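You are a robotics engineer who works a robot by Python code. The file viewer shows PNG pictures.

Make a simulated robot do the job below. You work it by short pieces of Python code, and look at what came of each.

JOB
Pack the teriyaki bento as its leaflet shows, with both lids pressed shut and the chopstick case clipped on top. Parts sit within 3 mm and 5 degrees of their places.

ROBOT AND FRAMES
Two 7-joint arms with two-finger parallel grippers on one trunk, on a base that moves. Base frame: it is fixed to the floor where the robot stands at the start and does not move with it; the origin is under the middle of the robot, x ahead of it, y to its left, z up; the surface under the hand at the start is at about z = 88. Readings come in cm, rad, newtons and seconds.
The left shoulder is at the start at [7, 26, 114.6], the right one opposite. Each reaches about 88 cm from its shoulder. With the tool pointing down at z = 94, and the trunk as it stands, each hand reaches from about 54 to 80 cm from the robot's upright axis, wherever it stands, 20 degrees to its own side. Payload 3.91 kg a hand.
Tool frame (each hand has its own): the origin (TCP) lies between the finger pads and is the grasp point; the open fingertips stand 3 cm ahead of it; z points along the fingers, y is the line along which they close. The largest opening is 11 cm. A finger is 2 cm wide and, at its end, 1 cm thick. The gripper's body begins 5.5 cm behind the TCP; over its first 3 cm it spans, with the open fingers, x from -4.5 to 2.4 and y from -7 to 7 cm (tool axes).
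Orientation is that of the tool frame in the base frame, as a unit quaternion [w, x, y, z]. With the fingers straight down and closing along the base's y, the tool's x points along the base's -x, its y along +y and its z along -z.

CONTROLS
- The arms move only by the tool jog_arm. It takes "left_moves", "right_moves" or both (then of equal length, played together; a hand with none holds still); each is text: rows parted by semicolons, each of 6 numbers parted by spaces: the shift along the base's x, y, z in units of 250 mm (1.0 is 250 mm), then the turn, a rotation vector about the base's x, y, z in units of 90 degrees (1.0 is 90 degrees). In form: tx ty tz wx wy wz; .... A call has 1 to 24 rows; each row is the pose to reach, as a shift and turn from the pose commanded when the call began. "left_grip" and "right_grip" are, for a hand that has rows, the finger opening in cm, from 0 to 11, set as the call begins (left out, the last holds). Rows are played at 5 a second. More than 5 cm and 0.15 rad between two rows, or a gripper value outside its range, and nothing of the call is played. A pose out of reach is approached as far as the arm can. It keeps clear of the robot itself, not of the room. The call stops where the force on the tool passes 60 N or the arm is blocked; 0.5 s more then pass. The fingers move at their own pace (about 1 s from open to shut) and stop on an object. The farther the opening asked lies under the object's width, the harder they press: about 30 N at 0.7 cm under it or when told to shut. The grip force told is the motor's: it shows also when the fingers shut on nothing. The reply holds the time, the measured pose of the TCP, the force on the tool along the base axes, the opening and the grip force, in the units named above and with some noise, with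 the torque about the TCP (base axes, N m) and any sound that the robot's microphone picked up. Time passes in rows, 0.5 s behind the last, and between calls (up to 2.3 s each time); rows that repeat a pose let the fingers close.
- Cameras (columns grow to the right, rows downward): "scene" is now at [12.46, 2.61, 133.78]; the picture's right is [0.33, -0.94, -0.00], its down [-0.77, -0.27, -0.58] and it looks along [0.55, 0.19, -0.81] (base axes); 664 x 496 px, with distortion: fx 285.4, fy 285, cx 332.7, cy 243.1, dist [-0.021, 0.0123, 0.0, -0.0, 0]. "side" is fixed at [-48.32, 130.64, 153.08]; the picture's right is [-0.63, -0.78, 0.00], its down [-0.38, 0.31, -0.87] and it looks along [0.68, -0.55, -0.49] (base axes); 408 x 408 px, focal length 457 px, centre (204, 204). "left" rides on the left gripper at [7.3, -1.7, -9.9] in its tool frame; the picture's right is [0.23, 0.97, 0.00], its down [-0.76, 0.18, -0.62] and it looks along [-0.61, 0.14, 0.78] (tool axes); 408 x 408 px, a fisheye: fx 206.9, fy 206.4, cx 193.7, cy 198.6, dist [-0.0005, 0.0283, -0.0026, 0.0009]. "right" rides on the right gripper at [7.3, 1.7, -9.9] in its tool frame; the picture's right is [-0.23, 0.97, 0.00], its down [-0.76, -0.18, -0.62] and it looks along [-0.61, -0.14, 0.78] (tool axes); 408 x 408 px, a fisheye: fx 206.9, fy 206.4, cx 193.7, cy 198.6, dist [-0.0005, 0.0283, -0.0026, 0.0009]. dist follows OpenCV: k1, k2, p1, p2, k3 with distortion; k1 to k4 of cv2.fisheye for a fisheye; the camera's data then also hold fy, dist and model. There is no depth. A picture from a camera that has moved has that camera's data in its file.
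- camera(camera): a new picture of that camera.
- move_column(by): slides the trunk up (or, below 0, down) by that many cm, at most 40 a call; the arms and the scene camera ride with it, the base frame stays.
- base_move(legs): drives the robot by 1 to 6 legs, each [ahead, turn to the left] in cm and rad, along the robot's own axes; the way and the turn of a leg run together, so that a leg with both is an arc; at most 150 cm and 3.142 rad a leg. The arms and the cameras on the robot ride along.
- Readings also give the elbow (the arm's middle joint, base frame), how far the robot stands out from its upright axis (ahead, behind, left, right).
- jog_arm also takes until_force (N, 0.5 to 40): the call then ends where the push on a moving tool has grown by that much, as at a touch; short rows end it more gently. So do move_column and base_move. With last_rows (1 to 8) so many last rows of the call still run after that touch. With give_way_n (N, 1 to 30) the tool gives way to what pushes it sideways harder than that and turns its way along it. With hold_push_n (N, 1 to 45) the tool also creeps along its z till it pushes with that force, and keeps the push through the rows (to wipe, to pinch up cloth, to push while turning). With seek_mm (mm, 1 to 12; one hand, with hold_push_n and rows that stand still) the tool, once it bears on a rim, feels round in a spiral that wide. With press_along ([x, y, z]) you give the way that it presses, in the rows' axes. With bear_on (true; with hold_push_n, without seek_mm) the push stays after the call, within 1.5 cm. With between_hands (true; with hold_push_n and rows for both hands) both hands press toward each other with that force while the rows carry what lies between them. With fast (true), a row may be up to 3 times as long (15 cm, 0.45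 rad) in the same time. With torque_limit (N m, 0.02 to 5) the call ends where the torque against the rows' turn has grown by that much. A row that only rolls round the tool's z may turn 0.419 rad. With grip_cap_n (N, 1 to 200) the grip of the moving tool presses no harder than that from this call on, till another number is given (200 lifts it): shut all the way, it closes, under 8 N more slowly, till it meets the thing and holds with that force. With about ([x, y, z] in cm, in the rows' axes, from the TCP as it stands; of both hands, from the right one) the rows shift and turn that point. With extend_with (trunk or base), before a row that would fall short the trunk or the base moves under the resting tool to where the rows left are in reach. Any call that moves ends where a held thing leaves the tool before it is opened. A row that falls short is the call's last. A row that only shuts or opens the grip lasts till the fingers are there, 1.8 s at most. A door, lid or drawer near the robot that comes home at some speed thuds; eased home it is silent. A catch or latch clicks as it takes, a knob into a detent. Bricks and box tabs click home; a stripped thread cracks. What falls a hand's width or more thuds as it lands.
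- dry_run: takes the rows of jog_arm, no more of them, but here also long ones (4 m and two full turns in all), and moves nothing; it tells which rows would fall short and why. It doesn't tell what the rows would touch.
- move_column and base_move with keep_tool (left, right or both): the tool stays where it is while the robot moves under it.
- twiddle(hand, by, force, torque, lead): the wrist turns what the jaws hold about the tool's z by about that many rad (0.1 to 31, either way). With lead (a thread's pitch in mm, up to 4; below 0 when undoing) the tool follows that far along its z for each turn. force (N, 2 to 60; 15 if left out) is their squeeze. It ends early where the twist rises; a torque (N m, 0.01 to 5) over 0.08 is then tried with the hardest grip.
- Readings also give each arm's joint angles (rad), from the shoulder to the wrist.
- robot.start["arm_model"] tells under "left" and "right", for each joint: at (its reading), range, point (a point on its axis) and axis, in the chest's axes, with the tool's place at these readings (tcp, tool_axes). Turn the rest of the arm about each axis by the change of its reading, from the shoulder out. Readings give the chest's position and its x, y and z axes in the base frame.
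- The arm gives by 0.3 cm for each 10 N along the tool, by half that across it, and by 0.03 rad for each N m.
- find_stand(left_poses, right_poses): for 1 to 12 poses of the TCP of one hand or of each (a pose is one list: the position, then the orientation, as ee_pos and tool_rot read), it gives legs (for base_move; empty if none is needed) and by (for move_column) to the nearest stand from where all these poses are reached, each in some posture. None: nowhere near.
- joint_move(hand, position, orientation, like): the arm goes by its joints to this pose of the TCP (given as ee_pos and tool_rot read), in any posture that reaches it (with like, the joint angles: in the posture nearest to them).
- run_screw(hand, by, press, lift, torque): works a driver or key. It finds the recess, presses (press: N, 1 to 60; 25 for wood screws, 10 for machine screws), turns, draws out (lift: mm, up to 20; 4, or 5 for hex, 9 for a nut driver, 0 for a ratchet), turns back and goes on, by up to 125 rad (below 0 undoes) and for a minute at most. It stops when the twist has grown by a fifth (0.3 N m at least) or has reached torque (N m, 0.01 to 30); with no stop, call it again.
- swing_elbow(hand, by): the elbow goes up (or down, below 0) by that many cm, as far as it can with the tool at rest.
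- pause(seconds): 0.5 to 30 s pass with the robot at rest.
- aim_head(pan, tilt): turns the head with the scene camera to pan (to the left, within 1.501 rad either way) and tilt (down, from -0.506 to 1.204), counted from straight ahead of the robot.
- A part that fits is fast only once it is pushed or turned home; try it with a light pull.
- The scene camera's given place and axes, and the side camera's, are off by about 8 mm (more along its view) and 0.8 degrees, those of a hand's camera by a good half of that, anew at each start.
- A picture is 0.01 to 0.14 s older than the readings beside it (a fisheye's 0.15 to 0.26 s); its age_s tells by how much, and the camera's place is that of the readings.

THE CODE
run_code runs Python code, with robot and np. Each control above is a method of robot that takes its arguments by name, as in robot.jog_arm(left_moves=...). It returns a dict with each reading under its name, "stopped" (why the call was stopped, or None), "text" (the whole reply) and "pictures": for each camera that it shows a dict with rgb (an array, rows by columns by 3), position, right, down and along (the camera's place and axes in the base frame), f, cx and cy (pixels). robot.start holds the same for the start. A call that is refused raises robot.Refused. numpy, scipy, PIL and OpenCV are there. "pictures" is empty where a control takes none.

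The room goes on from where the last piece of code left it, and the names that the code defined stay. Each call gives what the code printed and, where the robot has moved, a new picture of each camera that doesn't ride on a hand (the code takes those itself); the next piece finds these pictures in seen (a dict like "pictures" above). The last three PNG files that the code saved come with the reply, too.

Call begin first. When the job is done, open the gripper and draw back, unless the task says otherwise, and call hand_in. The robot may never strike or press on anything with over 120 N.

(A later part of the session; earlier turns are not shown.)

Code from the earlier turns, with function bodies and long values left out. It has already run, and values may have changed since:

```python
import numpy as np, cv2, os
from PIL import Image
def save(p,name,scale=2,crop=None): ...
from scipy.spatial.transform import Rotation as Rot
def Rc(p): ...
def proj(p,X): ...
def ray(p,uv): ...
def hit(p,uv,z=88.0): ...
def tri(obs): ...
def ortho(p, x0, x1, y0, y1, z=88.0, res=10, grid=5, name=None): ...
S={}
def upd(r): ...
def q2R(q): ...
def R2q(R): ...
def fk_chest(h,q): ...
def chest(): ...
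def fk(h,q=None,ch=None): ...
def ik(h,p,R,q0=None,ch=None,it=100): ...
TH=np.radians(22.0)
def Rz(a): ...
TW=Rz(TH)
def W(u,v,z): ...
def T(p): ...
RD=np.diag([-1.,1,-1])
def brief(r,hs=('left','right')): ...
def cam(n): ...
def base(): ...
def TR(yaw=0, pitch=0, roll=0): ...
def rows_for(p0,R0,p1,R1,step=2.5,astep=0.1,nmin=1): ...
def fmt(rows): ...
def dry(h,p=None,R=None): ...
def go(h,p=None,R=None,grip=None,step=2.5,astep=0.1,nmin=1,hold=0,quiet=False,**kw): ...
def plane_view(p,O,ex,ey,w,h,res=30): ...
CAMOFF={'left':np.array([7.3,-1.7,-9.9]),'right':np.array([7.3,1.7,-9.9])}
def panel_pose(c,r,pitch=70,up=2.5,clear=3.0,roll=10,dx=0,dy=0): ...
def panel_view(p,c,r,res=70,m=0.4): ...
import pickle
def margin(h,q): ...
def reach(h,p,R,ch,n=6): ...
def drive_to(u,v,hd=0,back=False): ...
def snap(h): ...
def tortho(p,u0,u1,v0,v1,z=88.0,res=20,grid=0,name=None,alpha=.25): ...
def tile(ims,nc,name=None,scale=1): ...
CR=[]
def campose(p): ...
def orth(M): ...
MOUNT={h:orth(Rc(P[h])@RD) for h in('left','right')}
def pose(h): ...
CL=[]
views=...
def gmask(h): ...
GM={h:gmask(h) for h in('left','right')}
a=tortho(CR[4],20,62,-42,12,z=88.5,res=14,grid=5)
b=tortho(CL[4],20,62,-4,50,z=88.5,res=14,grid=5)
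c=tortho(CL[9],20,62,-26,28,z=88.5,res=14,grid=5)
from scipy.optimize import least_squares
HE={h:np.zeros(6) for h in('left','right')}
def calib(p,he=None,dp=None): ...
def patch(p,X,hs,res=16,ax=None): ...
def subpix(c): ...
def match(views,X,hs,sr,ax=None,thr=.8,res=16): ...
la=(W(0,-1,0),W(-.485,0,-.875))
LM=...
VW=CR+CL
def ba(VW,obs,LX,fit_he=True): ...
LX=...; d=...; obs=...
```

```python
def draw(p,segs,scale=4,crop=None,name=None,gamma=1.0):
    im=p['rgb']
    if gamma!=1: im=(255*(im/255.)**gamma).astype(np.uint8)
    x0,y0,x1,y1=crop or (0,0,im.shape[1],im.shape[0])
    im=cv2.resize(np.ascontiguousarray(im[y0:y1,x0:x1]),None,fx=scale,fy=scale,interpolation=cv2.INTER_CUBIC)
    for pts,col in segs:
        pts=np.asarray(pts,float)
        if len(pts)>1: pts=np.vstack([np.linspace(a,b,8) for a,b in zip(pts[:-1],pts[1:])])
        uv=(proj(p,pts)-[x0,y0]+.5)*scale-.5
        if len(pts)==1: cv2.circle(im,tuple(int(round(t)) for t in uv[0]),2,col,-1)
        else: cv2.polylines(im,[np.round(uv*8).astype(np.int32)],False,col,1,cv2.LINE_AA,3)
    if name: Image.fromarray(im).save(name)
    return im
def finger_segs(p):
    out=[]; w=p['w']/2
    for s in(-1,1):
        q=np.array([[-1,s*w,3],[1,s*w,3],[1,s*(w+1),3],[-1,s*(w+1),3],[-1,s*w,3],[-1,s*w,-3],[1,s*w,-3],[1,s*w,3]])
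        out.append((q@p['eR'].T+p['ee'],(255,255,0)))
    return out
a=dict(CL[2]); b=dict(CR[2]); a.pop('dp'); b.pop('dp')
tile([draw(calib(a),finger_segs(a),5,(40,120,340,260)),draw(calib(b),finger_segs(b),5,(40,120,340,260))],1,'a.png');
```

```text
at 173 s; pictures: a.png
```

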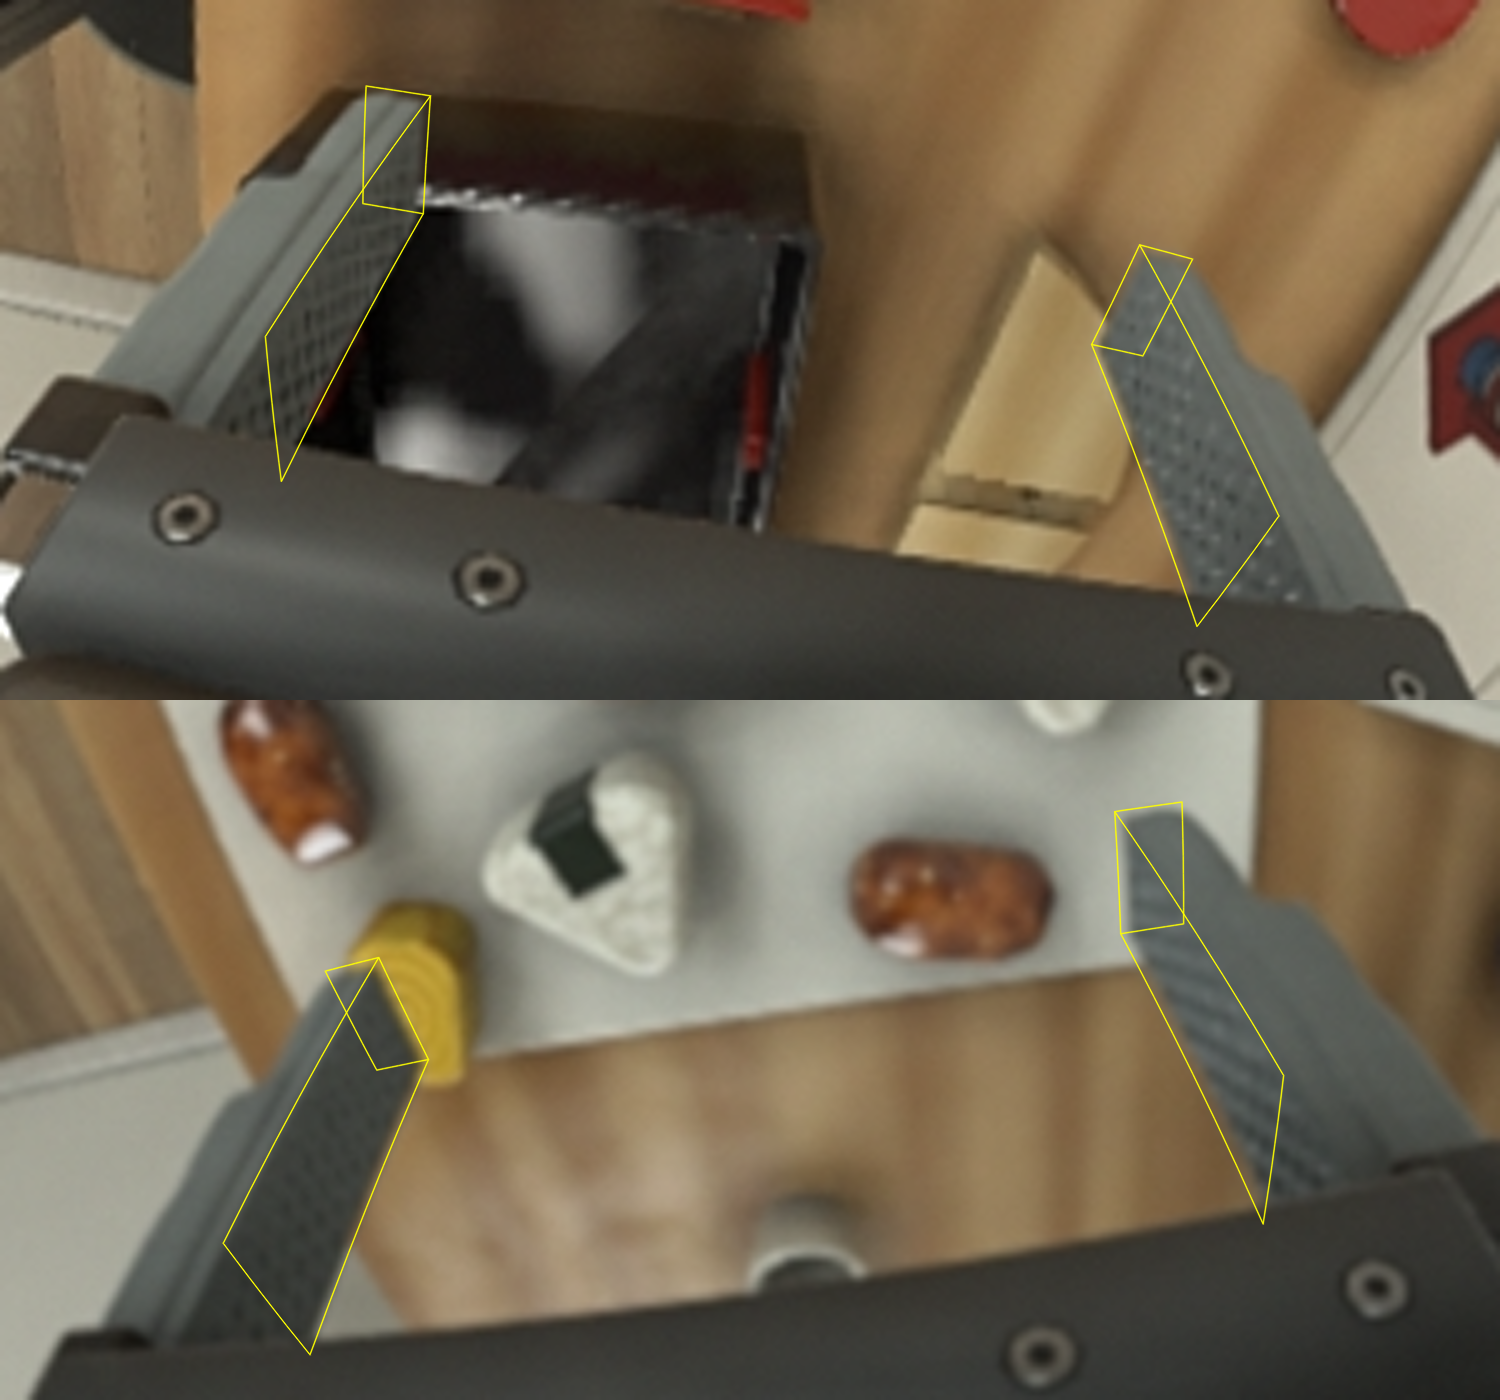

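```python
def hit_tool(p,uv,axis,val):
    d=p['eR'].T@ray(p,uv); o=p['eR'].T@(p['position']-p['ee']); return o+d*(val-o[axis])/d[axis]
ca=calib(a); cb=calib(b)
for q,pts in((ca,[(1190,258),(1245,368),(1285,385),(1400,600),(350,92),(295,175),(245,185),(95,375)]),(cb,[(1190,812-700),(1262,897-700),(1305,905-700),(1470,1135-700),(325,975-700),(255,1092-700),(228,1103-700)])):
    print([hit_tool(q,(40+x/5-.4,120+y/5-.4),0,1.0).round(2).tolist() for x,y in pts])
CRc=[calib(p) for p in CR]; CLc=[calib(p) for p in CL]
def gam(im,g=.55): return (255*(im/255.)**g).astype(np.uint8)
tile([gam(tortho(p,22,42,-10,15,z=92.5,res=30,grid=2,alpha=.12)) for p in (CRc[11],CRc[13],CRc[15],CLc[7])],2,'a.png');
```

```text
[[1.0, 6.45, 3.0], [1.0, 6.25, 0.01], [1.0, 6.87, -0.18], [1.0, 6.85, -4.12], [1.0, -6.63, 2.7], [1.0, -6.42, 0.13], [1.0, -6.92, -0.29], [1.0, -6.89, -4.02]]
[[1.0, 6.5, 2.63], [1.0, 6.54, 0.14], [1.0, 6.96, -0.17], [1.0, 6.87, -4.21], [1.0, -6.43, 2.84], [1.0, -6.38, -0.09], [1.0, -6.8, -0.21]]
at 173 s; pictures: a.png
```

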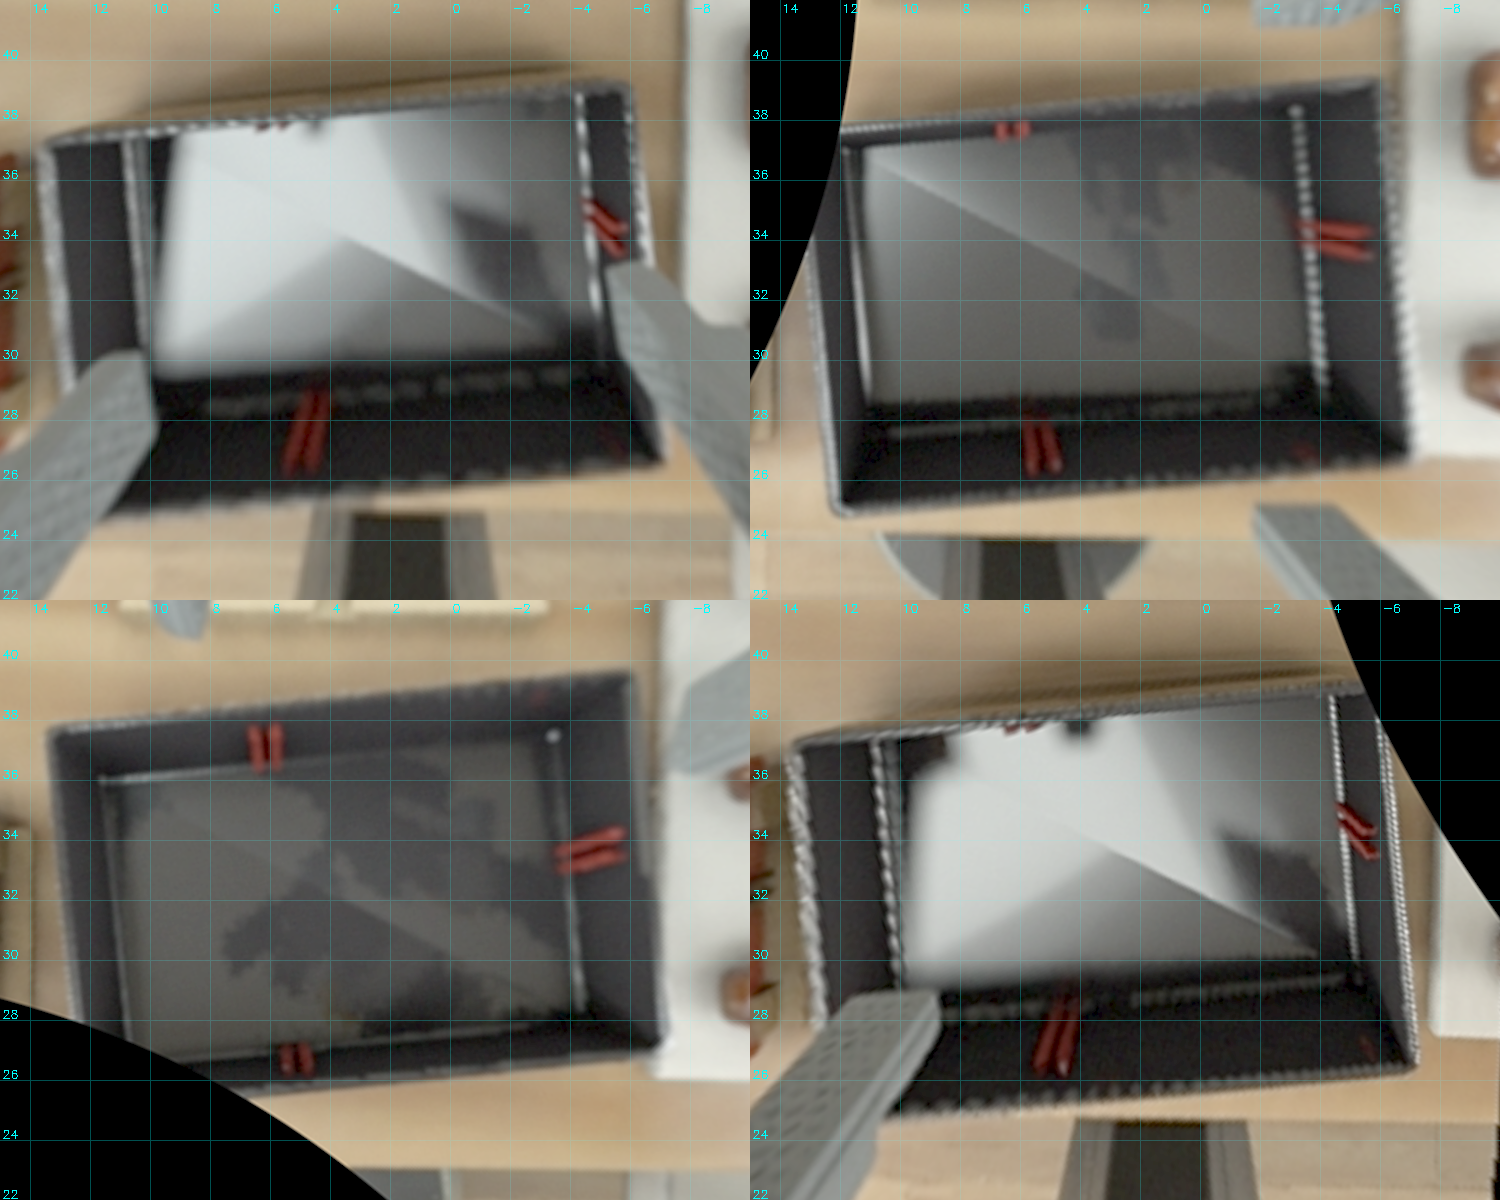

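```python
from scipy.ndimage import map_coordinates, gaussian_filter1d
def chan(p,kind):
    im=p['rgb'].astype(np.float32); R_,G_,B_=im[...,0],im[...,1],im[...,2]
    if callable(kind): return kind(R_,G_,B_)
    return {'rb':lambda:R_-B_,'gray':lambda:(R_+G_+B_)/3,'red':lambda:R_-G_*1.25,'green':lambda:G_-R_,'b':lambda:B_,'g':lambda:G_,'r':lambda:R_}[kind]()
def edgefit(model,x0,views,kind,sign,sr=(5,3,2),gmin=4,prior=None,masks=None,verbose=True):
    # model(x,p,sel)-> (pts Nx3 world, tangents Nx3, outward Nx3); sign=+1: channel rises outward
    x=np.array(x0,float); x00=x.copy(); ch=[chan(p,kind) for p in views]
    for s in sr:
        data=[]; xs=x.copy()
        for k,p in enumerate(views):
            Pn,Tn,On=model(x,p,xs)
            if len(Pn)==0: continue
            uv=proj(p,Pn); t=proj(p,Pn+.05*Tn)-uv; t/=np.linalg.norm(t,axis=1,keepdims=True)+1e-9
            n=np.stack([t[:,1],-t[:,0]],1); n*=np.sign(((proj(p,Pn+.05*On)-uv)*n).sum(1))[:,None]
            a=np.arange(-s-1,s+1.01,.25); pts=uv[:,None]+a[None,:,None]*n[:,None]
            prof=sum(map_coordinates(ch[k],[(pts+o*t[:,None])[...,1],(pts+o*t[:,None])[...,0]],order=1,mode='nearest') for o in(-1,0,1))/3
            g=sign*gaussian_filter1d(prof,3,axis=1,order=1,mode='nearest')*4
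            M=masks[k] if masks is not None else (GM[p['hand']] if 'hand' in p else np.full(p['rgb'].shape[:2],255,np.uint8))
            ok=map_coordinates(M,[pts[...,1],pts[...,0]],order=0,mode='constant').min(1)>0
            i=g[:,3:-3].argmax(1)+3; ii=np.arange(len(i)); ok&=(g[ii,i]>gmin)&(i>3)&(i<len(a)-4)
            den=g[ii,i-1]-2*g[ii,i]+g[ii,i+1]; off=a[i]+.25*.5*(g[ii,i-1]-g[ii,i+1])/np.where(abs(den)>1e-6,den,1)
            if ok.any(): data.append((k,ok,(uv+off[:,None]*n)[ok],n[ok]))
        def f(x):
            r=[((proj(views[k],model(x,views[k],xs)[0][ok])-e)*n).sum(1) for k,ok,e,n in data]
            if prior is not None: r.append((x-x00)/np.array(prior))
            return np.concatenate(r)
        sol=least_squares(f,x,loss='cauchy',f_scale=.5); x=sol.x
    if verbose: print('n',len(sol.fun),'views',len(data),'med',np.median(abs(sol.fun)).round(2),'x',x.round(3))
    return x
def segpts(segs,ds=.4):
    Pn=[];Tn=[];On=[]
    for A,B,O,n in segs:
        t=(np.arange(n)+.5)/n; Pn.append(A+t[:,None]*(B-A)); Tn.append(np.tile((B-A)/np.linalg.norm(B-A),(n,1))); On.append(np.tile(O,(n,1)))
    if not Pn: return np.zeros((0,3)),np.zeros((0,3)),np.zeros((0,3))
    return np.vstack(Pn),np.vstack(Tn),np.vstack(On)
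def frame(u,v,a):
    R=Rz(TH+np.radians(a)); o=W(u,v,0)
    return (lambda x,y,z: o+R@np.array([x,y,z],float)),R
def boxmodel(x,p,xs):
    u,v,a,du,dv,z=x; F,R=frame(u,v,a); Fs,Rs=frame(*xs[:3]); c=Rs.T@(p['position']-Fs(0,0,0)); segs=[]
    for s in(-1,1):
        if s*c[0]<xs[3]/2-.5: segs.append((F(s*du/2,-dv/2+.8,z),F(s*du/2,dv/2-.8,z),R@[s,0,0],36))
        if s*c[1]<xs[4]/2-.5: segs.append((F(-du/2+.8,s*dv/2,z),F(du/2-.8,s*dv/2,z),R@[0,s,0],24))
    return segpts(segs)
BX=edgefit(boxmodel,[32.2,3.2,5.3,12.8,19.6,92.9],CRc+CLc,'rb',1,gmin=8)
print(edgefit(boxmodel,BX,CRc,'rb',1,gmin=8),edgefit(boxmodel,BX,CLc,'rb',1,gmin=8))
```

```text
n 966 views 30 med 0.32 x [32.169  3.097  5.554 12.692 19.348 93.15 ]
n 603 views 17 med 0.36 x [32.207  3.063  5.477 12.581 19.331 93.232]
n 367 views 13 med 0.19 x [32.131  3.126  5.508 12.769 19.401 93.085]
[32.2068986   3.06290495  5.47664881 12.5814694  19.33085079 93.23186449] [32.13101524  3.1263972   5.50834776 12.76916119 19.40057588 93.08509494]
at 173 s; pictures: none, as the robot has not moved
```

```python
BOX=[32.15,3.1,5.52]
def BF(x,y,z): return frame(*BOX)[0](x,y,z)
def BT(x,y,z): return T(BF(x,y,z))
def toB(Xw):
    F,R=frame(*BOX); return R.T@(np.asarray(Xw)-F(0,0,0))
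def pview(p,F,a0,a1,b0,b1,res=60,grid=1,g=1,alpha=.2):
    # F(a,b)->world ; a runs left->right, b runs top->bottom
    na=int(round(abs(a1-a0)*res)); nb=int(round(abs(b1-b0)*res))
    A,B=np.meshgrid(a0+(a1-a0)*(np.arange(na)+.5)/na,b0+(b1-b0)*(np.arange(nb)+.5)/nb)
    O=F(0,0); X=O+A[...,None]*(F(1,0)-O)+B[...,None]*(F(0,1)-O)
    uv=proj(p,X).astype(np.float32); im=cv2.remap(p['rgb'],uv[...,0],uv[...,1],cv2.INTER_CUBIC)
    if g!=1: im=gam(im,g)
    if grid:
        ov=im.copy()
        As=np.arange(np.ceil(min(a0,a1)/grid)*grid,max(a0,a1),grid); Bs=np.arange(np.ceil(min(b0,b1)/grid)*grid,max(b0,b1),grid)
        for t in As: c=int((t-a0)/(a1-a0)*na); cv2.line(ov,(c,0),(c,nb),(0,255,255),1)
        for t in Bs: c=int((t-b0)/(b1-b0)*nb); cv2.line(ov,(0,c),(na,c),(0,255,255),1)
        im=cv2.addWeighted(im,1-alpha,ov,alpha,0)
        for t in As: c=int((t-a0)/(a1-a0)*na); cv2.putText(im,'%g'%t,(c+2,12),0,.4,(0,255,255),1)
        for t in Bs: c=int((t-b0)/(b1-b0)*nb); cv2.putText(im,'%g'%t,(2,c-2),0,.4,(0,255,255),1)
    return im
far=lambda a,b:BF(5.8,a,b); near=lambda a,b:BF(-5.8,a,b); rgt=lambda a,b:BF(a,-9.15,b)
tile([pview(p,far,5,0,94,87.5,g=.6) for p in (CRc[14],CRc[15],CRc[0],CLc[0],CLc[14])]+[pview(p,near,5,0,94,87.5,g=.6) for p in (CRc[11],CRc[12],CRc[13],CLc[7],CLc[5])]+[pview(p,rgt,3.5,-1.5,94,87.5,g=.6) for p in (CRc[12],CRc[13],CRc[14],CRc[15],CLc[5])],5,'a.png');
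```

```text
at 173 s; pictures: a.png
```

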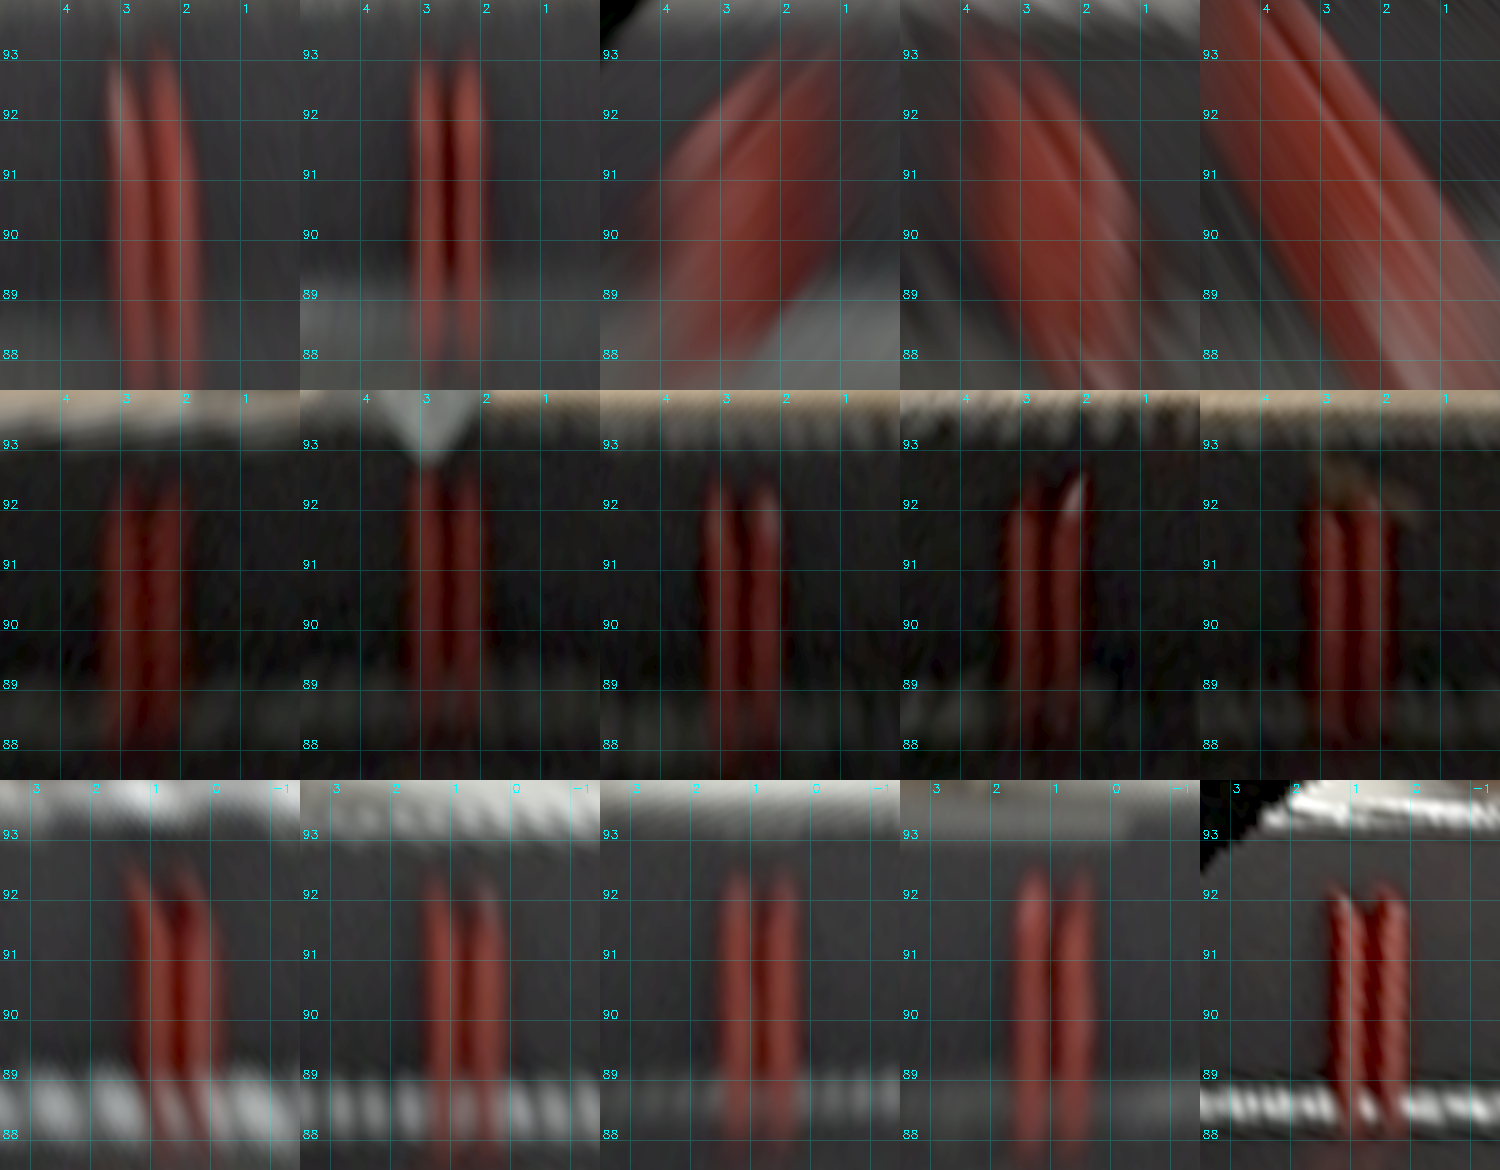

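```python
def cuboid_sil(c,R,hs,cs,Rs,hss,cam_pos,skip_bottom=False,ds=.3,trim=.15):
    # silhouette edges chosen with the frozen (cs,Rs,hss), built with (c,R,hs)
    o=Rs.T@(cam_pos-cs); segs=[]
    for k in range(3):
        i,j=[a for a in range(3) if a!=k]
        for si in(-1,1):
            for sj in(-1,1):
                fi=si*o[i]>hss[i]; fj=sj*o[j]>hss[j]
                if fi==fj: continue
                if skip_bottom and j==2 and sj==-1: continue
                if hss[k]<.4: continue
                A=np.zeros(3); A[i]=si*hs[i]; A[j]=sj*hs[j]; B=A.copy(); A[k]=-hs[k]+trim; B[k]=hs[k]-trim
                O=np.zeros(3); O[i]=si; O[j]=sj
                segs.append((c+R@A,c+R@B,R@O,max(2,int(2*hss[k]/ds))))
    return segs
def divmodel(x,p,xs):
    def mk(x):
        u,v,a,L,th,z0,z1=x[:7]; R=Rz(TH+np.radians(a))@Rot.from_euler('x',np.radians(x[7])).as_matrix()
        return W(u,v,(z0+z1)/2),R,np.array([L,th,z1-z0])/2
    return segpts(cuboid_sil(*mk(x),*mk(xs),p['position']))
DV=[CLc[i] for i in (0,1,2,3,4,5,6,9,10,11,12,13)]
RDv=edgefit(divmodel,[30.1,17.4,-.8,11.8,.3,88.5,92.2,0],DV,lambda r,g,b:100*(r-g)/(r+g+20),-1,gmin=2.5,sr=(5,3,2,2))
GDv=edgefit(divmodel,[30.2,23.5,-.8,11.6,.3,88.5,92.2,0],DV,lambda r,g,b:100*(g-r)/(r+g+20),-1,gmin=2.5,sr=(5,3,2,2))
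def cub_segs(c,R,hs,col=(255,255,0)):
    out=[]
    for k in range(3):
        i,j=[a for a in range(3) if a!=k]
        for si in(-1,1):
            for sj in(-1,1):
                A=np.zeros(3); A[i]=si*hs[i]; A[j]=sj*hs[j]; B=A.copy(); A[k]=-hs[k]; B[k]=hs[k]; out.append(([c+R@A,c+R@B],col))
    return out
def dsegs(x):
    u,v,a,L,th,z0,z1=x[:7]; R=Rz(TH+np.radians(a))@Rot.from_euler('x',np.radians(x[7])).as_matrix()
    return cub_segs(W(u,v,(z0+z1)/2),R,np.array([L,th,z1-z0])/2)
def zoom(p,X,segs=(),half=70,scale=5,gamma=1):
    c=proj(p,X); H_,W_=p['rgb'].shape[:2]; x0=int(np.clip(c[0]-half,0,W_-2*half)); y0=int(np.clip(c[1]-half,0,H_-2*half))
    return draw(p,segs,scale,(x0,y0,x0+2*half,y0+2*half),gamma=gamma)
tile([zoom(CLc[i],W(30,20.4,90),dsegs(RDv)+dsegs(GDv),gamma=.8) for i in (1,2,5,6)],2,'a.png')
tile([zoom(CLc[i],W(30,20.4,90),gamma=.7) for i in (0,2,5,6)],2,'b.png');
```

```text
n 953 views 12 med 0.5 x [30.252 17.488 -1.399 11.494  0.364 88.817 91.763  3.563]
n 955 views 11 med 0.33 x [30.341 23.063 -0.844 11.115  0.308 89.068 92.161 -2.417]
at 173 s; pictures: a.png, b.png
```

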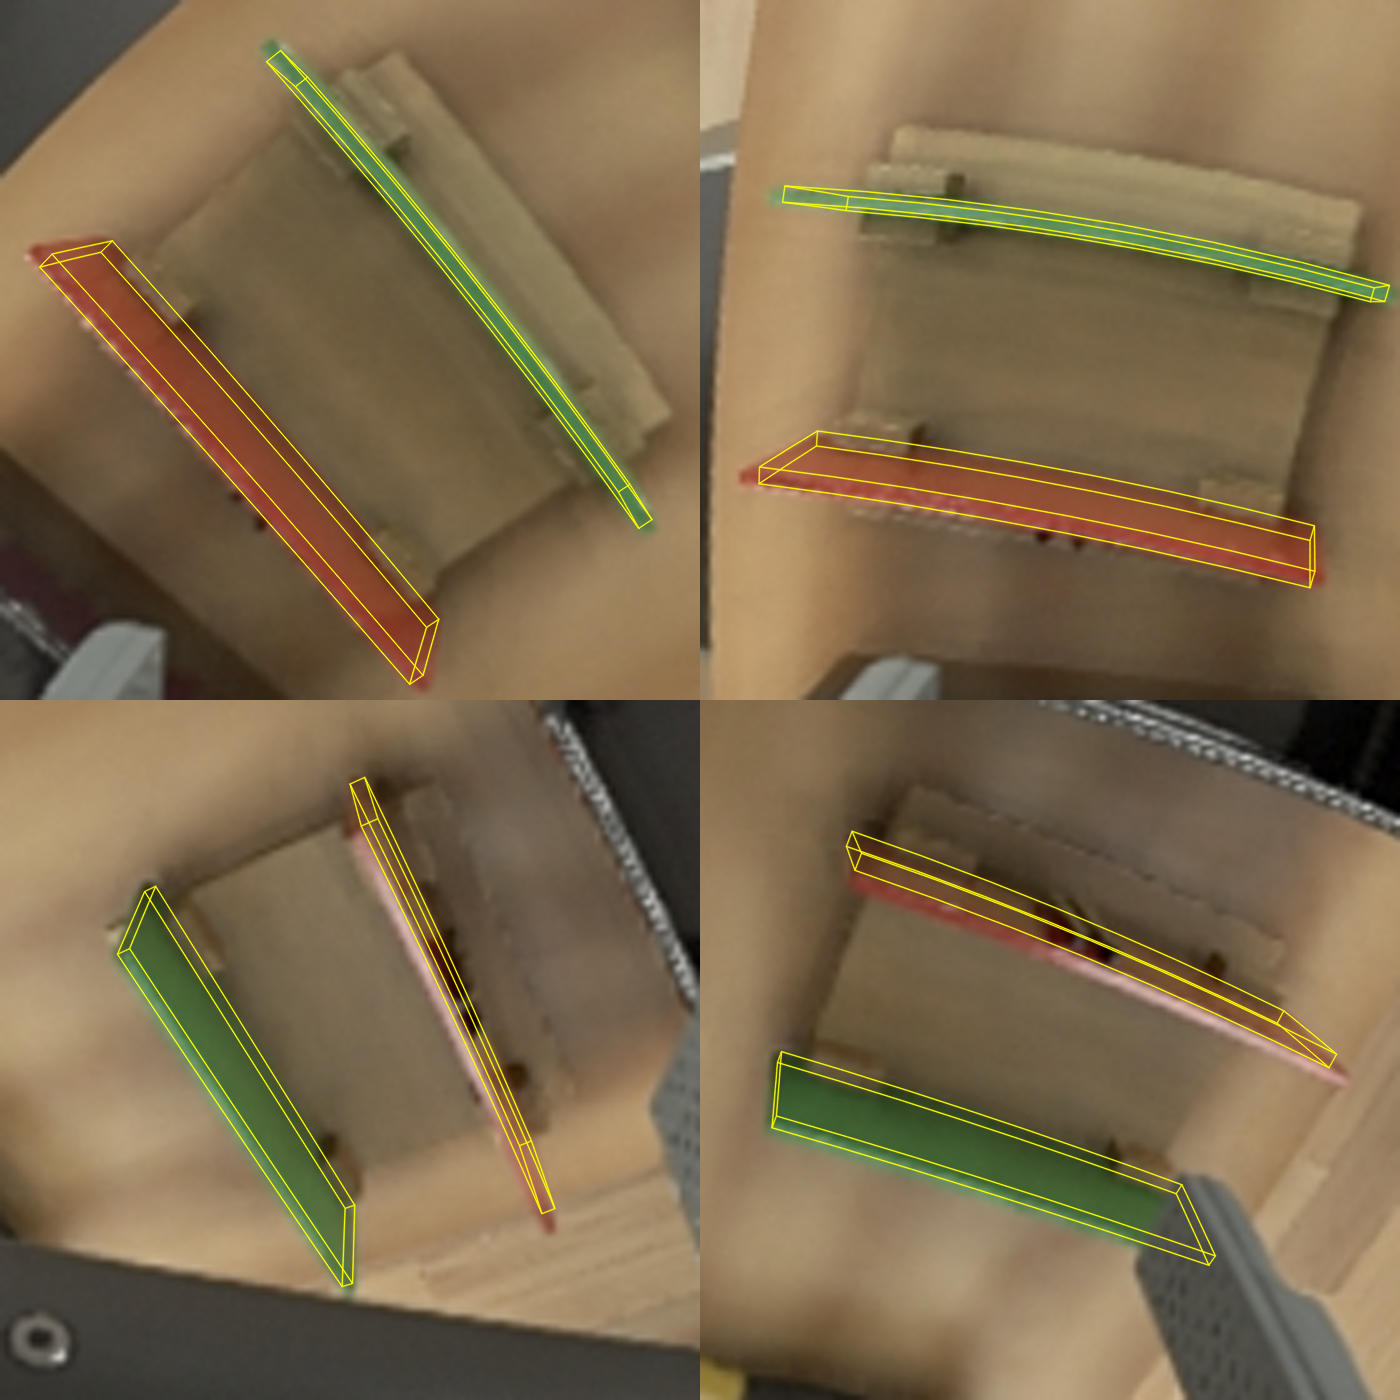

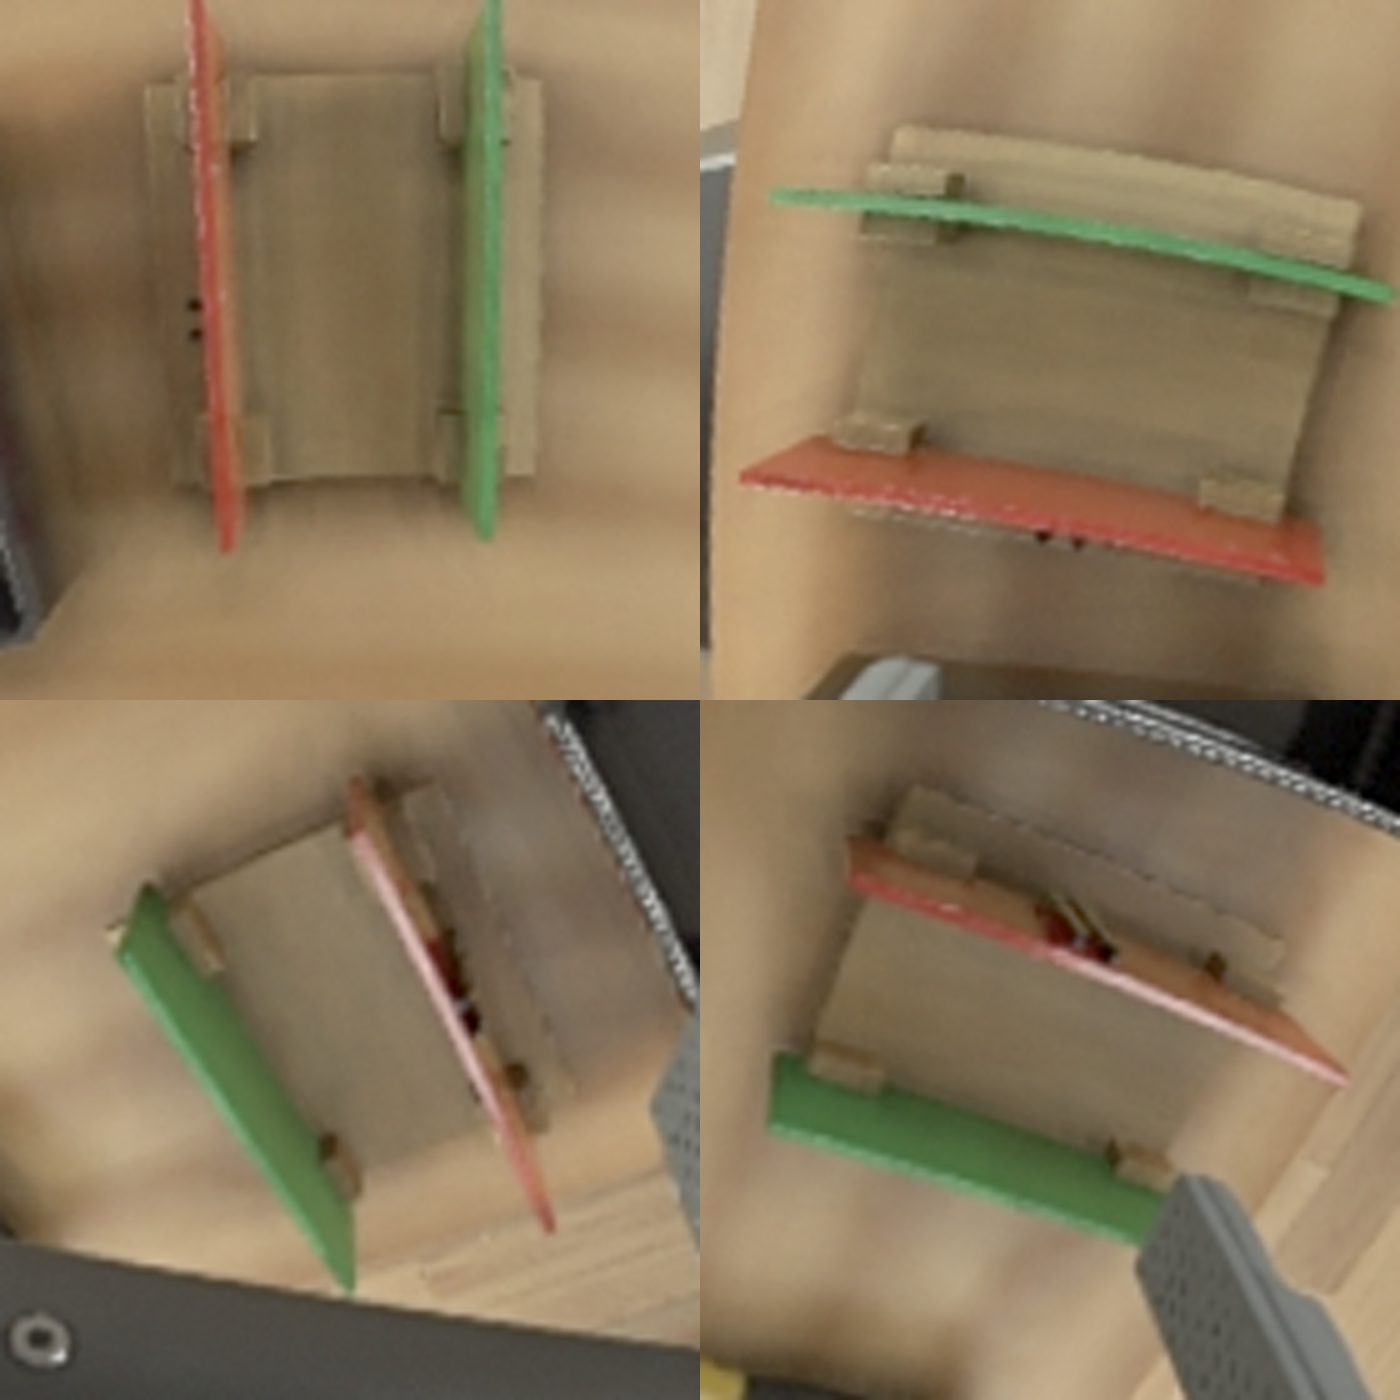

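```python
def zpx(p,X,xy,half=70,scale=5):
    c=proj(p,X); H_,W_=p['rgb'].shape[:2]; x0=int(np.clip(c[0]-half,0,W_-2*half)); y0=int(np.clip(c[1]-half,0,H_-2*half))
    return (p,np.array([x0+((xy[0]%(2*half*scale))+.5)/scale-.5,y0+((xy[1]%(2*half*scale))+.5)/scale-.5]))
X0=W(30,20.4,90)
def tz(l,name=''):
    X,e=tri([zpx(CLc[i],X0,xy) for i,xy in l]); print(name,T(X).round(2),np.abs(e).max()); return T(X)
rn=tz([(2,(740,474)),(5,(553,1232)),(6,(1349,1082)),(1,(28,252))],'red near')
rf=tz([(0,(227,552)),(2,(1323,578)),(5,(355,838)),(6,(851,879)),(1,(428,688))],'red far')
gn_=tz([(2,(770,194)),(5,(350,1293)),(1,(266,42))],'green near')
gf=tz([(0,(487,541)),(2,(1395,295)),(5,(118,953)),(6,(770,1124)),(1,(649,528))],'green far')
tz([(0,(195,303)),(2,(1044,537)),(1,(236,497))],'rib n'); tz([(0,(196,333)),(2,(1077,543)),(1,(260,523))],'rib f')
for a,b in((rn,rf),(gn_,gf)): print((a+b)/2,np.linalg.norm(a-b),np.degrees(np.arctan2(b[1]-a[1],b[0]-a[0])))
```

```text
red near [24.31 17.64 92.38] 0.6
red far [36.08 17.52 92.42] 0.5
green near [24.53 23.24 92.23] 0.5
green far [35.98 23.07 92.33] 0.5
rib n [30.64 17.1  91.84] 0.5
rib f [31.31 17.09 91.86] 0.8
[30.19588349 17.58091773 92.398837  ] 11.76396583483814 -0.5551364788168087
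[30.2596998  23.15239772 92.28282869] 11.451976499954498 -0.8645609089518308
at 173 s; pictures: none, as the robot has not moved
```

```python
def tp(h): return T(pose(h)[0])
def yaw_of(h):
    R=TW.T@pose(h)[1]@RD; return np.degrees(np.arctan2(R[1,0],R[0,0]))
def fine(h,p,R,tol=.06,n=3,quiet=False,**kw):
    for i in range(n):
        p0,R0=pose(h); e=W(*p)-p0; a=Rot.from_matrix(R@R0.T).magnitude()
        if np.linalg.norm(e)<tol and a<.004 and i>0: break
        r=go(h,p,R,quiet=True,hold=1,**kw)
        if r['stopped']: break
    p0,R0=pose(h)
    if not quiet: print(h,'at',T(p0).round(2),'err',(T(p0)-np.array(p)).round(2),np.degrees(T(Rot.from_matrix(R0@R.T).as_rotvec())).round(2),'w',S[h+'_grip_width'],'F',T(S[h+'_contact_force']).round(1))
def rel(h,d,n=None,step=.3,hold=0,grip=None,rot=(0,0,0),quiet=False,**kw):
    d=W(*d); w=W(*np.radians(rot)); n=n or int(np.clip(np.ceil(max(np.linalg.norm(d)/step,np.linalg.norm(w)/.1)),1,24-hold))
    rows=[np.r_[d*(i+1)/n/25,w*(i+1)/n/(np.pi/2)] for i in range(n)]; rows+=[rows[-1]]*hold
    a={h+'_moves':fmt(rows)}
    if grip is not None: a[h+'_grip']=grip
    r=upd(robot.jog_arm(**a,**kw))
    if not quiet or r['stopped']: brief(r,(h,))
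    return r
def grip(h,w,hold=3,**kw): return rel(h,(0,0,0),n=1,hold=hold,grip=w,**kw)
go('left',[42,20,100],TR(-180),grip=2.5,quiet=True)
fine('left',[42,20,92.5],TR(-180))
r=rel('left',(0,0,-2.2),step=.1,until_force=3); print(tp('left'))
r=upd(robot.pause(seconds=1)); brief(r,('left',))
rel('left',(0,0,6),step=2);
```

```text
left at [42.02 20.22 92.46] err [ 0.02  0.22 -0.04] [ 0.18 -0.08 -0.01] w 2.53 F [-0.5  0.  -0.7]
t184 stop=stopped in row 20 (left hand): the force on the tool changed by as much as was asked; the commanded pose now lies on the row's line, as far along as the tool got
 left T=[42.07 20.12 91.11] F=[-0.   0.4  1.1] tq=[ 0.03 -0.    0.  ] w=2.53 g=0.1
  left joints allow a turn about the tool's z of: [2.967, -3.142]
  stopped in row 20 (left hand): the force on the tool changed by as much as was asked; the commanded pose now lies on the row's line, as far along as the tool got
[42.09048187 20.08252033 91.08898546]
t185 stop=None
 left T=[41.96 20.25 91.13] F=[ 0.  -0.2  0. ] tq=[-0.04  0.01  0.  ] w=2.53 g=0.5
  left_mean force: [0.0, -0.44, 0.39]
  right_mean force: [0.03, -0.01, -0.03]
t186 stop=None
 left T=[41.93 20.1  96.8 ] F=[-0.3  0.  -0.5] tq=[0.   0.   0.01] w=2.53 g=0.0
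  left joints allow a turn about the tool's z of: [2.967, -3.142]
at 186 s; pictures: scene, side
```

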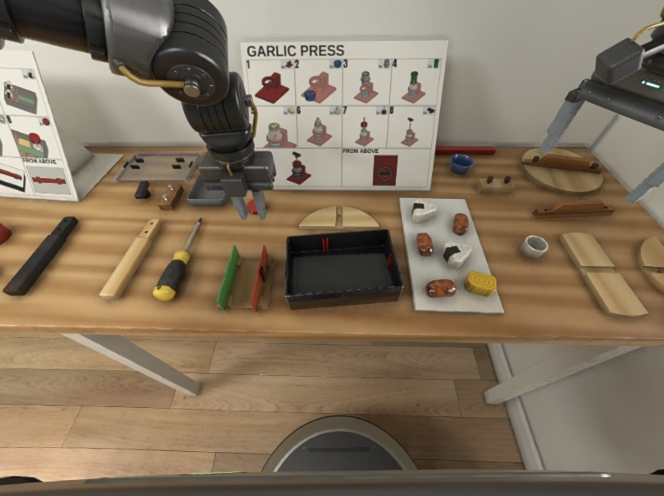

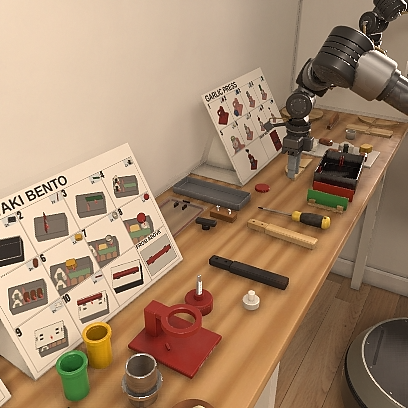

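```python
go('left',[28.7,17.6,98],TR(-180.6),quiet=True)
for i in range(3):
    r=upd(robot.pause(seconds=.5)); print(T(r['left_ee_pos']).round(2),T(fk('left')[0]).round(2),r['chest position'])
for d in (.1,.1,.1,.1,-.1,-.1,-.1,-.1,-.1,-.1):
    r=rel('left',(0,d,0),n=1,hold=2,quiet=True); print(d,T(r['left_ee_pos']).round(2),T(fk('left')[0]).round(2),r['left_joint angles'])
```

```text
[28.93 17.67 98.15] [28.92 17.62 98.18] [-10.43, -1.13, 114.63]
[28.94 17.68 98.14] [28.93 17.62 98.17] [-10.42, -1.12, 114.63]
[28.94 17.69 98.13] [28.93 17.62 98.17] [-10.42, -1.12, 114.63]
0.1 [28.78 17.75 97.88] [28.82 17.62 98.02] [2.21, 0.314, -2.035, 2.285, -0.998, 0.311, 0.311]
0.1 [28.81 17.83 97.95] [28.82 17.76 98.  ] [2.21, 0.318, -2.037, 2.286, -0.998, 0.311, 0.309]
0.1 [28.89 18.04 97.99] [28.88 17.89 98.07] [2.211, 0.323, -2.037, 2.286, -1.0, 0.312, 0.304]
0.1 [28.8  17.99 98.01] [28.86 18.02 98.09] [2.213, 0.325, -2.039, 2.288, -1.0, 0.312, 0.302]
-0.1 [28.85 17.98 97.98] [28.89 17.89 98.07] [2.211, 0.323, -2.037, 2.286, -1.0, 0.312, 0.304]
-0.1 [28.98 17.79 97.97] [28.94 17.78 98.04] [2.21, 0.319, -2.037, 2.283, -1.0, 0.312, 0.305]
-0.1 [28.68 17.71 98.02] [28.78 17.53 98.04] [2.21, 0.312, -2.033, 2.285, -0.998, 0.312, 0.312]
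-0.1 [28.69 17.72 98.02] [28.8  17.57 98.06] [2.21, 0.314, -2.033, 2.285, -0.998, 0.312, 0.312]
-0.1 [28.6  17.39 97.97] [28.83 17.3  98.04] [2.208, 0.307, -2.03, 2.281, -0.998, 0.312, 0.316]
-0.1 [28.6  17.39 97.96] [28.84 17.33 98.05] [2.208, 0.309, -2.03, 2.281, -0.998, 0.312, 0.316]
at 196 s; pictures: scene, side
```

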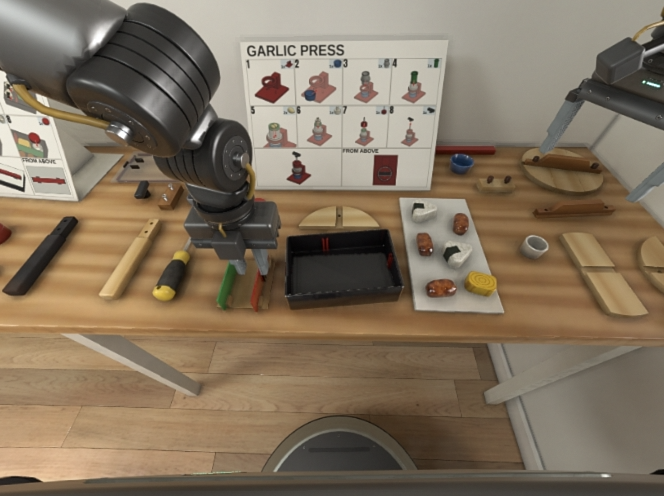

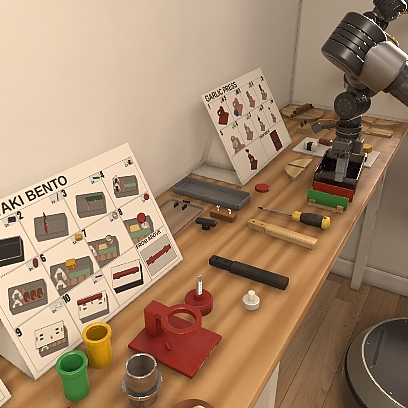

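```python
CMD={h:pose(h) for h in('left','right')}
def resync(h=None):
    for k in ([h] if h else ['left','right']): CMD[k]=pose(k)
def _after(h,r,p1,R1,gain):
    pm,Rm=pose(h)
    if r['stopped'] or np.linalg.norm(pm-p1)>1.0: CMD[h]=(pm,Rm)
    else: CMD[h]=(p1+gain*(pm-p1),Rot.from_rotvec(gain*Rot.from_matrix(Rm@R1.T).as_rotvec()).as_matrix()@R1)
def short(r,h):
    extra={k:v for k,v in r.items() if k not in robot.start and 'joints allow' not in k and not k.startswith('stopped') and not (('mean force' in k) and not k.startswith(h))}
    if h+'_mean force' in extra: extra[h+'_mean force']=T(extra[h+'_mean force']).round(2).tolist()
    print('%s t%.0f T=%s yaw %.1f F=%s tq=%s w=%.2f g=%.1f'%(h,r['t'],tp(h).round(2),yaw_of(h),T(r[h+'_contact_force']).round(1),T(r[h+'_torque']).round(2),r[h+'_grip_width'],r[h+'_grasp_force']),('STOP: '+r['stopped'][:110]) if r['stopped'] else '',extra or '')
def go(h,p=None,R=None,grip=None,step=2.5,astep=0.1,nmin=1,hold=1,quiet=False,gain=.3,**kw):
    p1=CMD[h][0] if p is None else W(*p); R1=CMD[h][1] if R is None else R
    while True:
        p0,R0=CMD[h]
        rows=rows_for(p0,R0,p1,R1,step,astep,nmin)
        last=len(rows)+hold<=24
        rows=(rows+[rows[-1]]*hold) if last else rows[:20]
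        a={h+'_moves':fmt(rows)}
        if grip is not None: a[h+'_grip']=grip
        r=upd(robot.jog_arm(**a,**kw))
        pe=p0+rows[-1][:3]*25; Re=Rot.from_rotvec(rows[-1][3:]*np.pi/2).as_matrix()@R0
        far_=np.linalg.norm(pose(h)[0]-pe)>1.0 or Rot.from_matrix(pose(h)[1]@Re.T).magnitude()>.06
        _after(h,r,pe,Re,gain if (last and hold) else 0)
        if far_ and not r['stopped']: print('FELL SHORT',T(pose(h)[0]-pe).round(2),np.degrees(Rot.from_matrix(pose(h)[1]@Re.T).magnitude()).round(1)); resync(h); r['stopped']='fell short'
        if last or r['stopped']: break
    if not quiet or r['stopped']: short(r,h)
    return r
def rel(h,d,step=.3,rot=(0,0,0),gain=0,hold=0,**kw):
    return go(h,T(CMD[h][0])+np.array(d,float),Rot.from_rotvec(W(*np.radians(rot))).as_matrix()@CMD[h][1],step=step,gain=gain,hold=hold,**kw)
def grip(h,w,hold=3,**kw): return go(h,grip=w,hold=hold,gain=0,**kw)
def fine(h,p,R,n=2,**kw):
    for i in range(n):
        r=go(h,p,R,quiet=i<n-1,hold=2,gain=.5,**kw)
        if r['stopped']: break
    return r
def look(h): return calib(snap(h))
fine('left',[28.7,17.6,96.5],TR(-180.6))
r=go('left',[28.7,17.6,93.5],None,step=.5,until_force=4)
p=look('left')
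RD_=[30.2,17.58,-.56,11.8,.3,88.5,92.4,0]
tile([zoom(p,W(30,17.6,91),dsegs(RD_),half=110,scale=4,gamma=.8)],1,'a.png');
```

```text
left t198 T=[28.81 17.58 96.42] yaw 179.5 F=[ 0.2  0.5 -0.6] tq=[-0.02 -0.03  0.  ] w=2.53 g=0.0  {'left_mean force': [0.34, -0.16, -0.23]}
left t200 T=[28.83 17.59 93.67] yaw 179.5 F=[ 0.4 -0.1  0.8] tq=[-0.02  0.02  0.  ] w=2.53 g=0.1
at 200 s; pictures: scene, side, a.png
```

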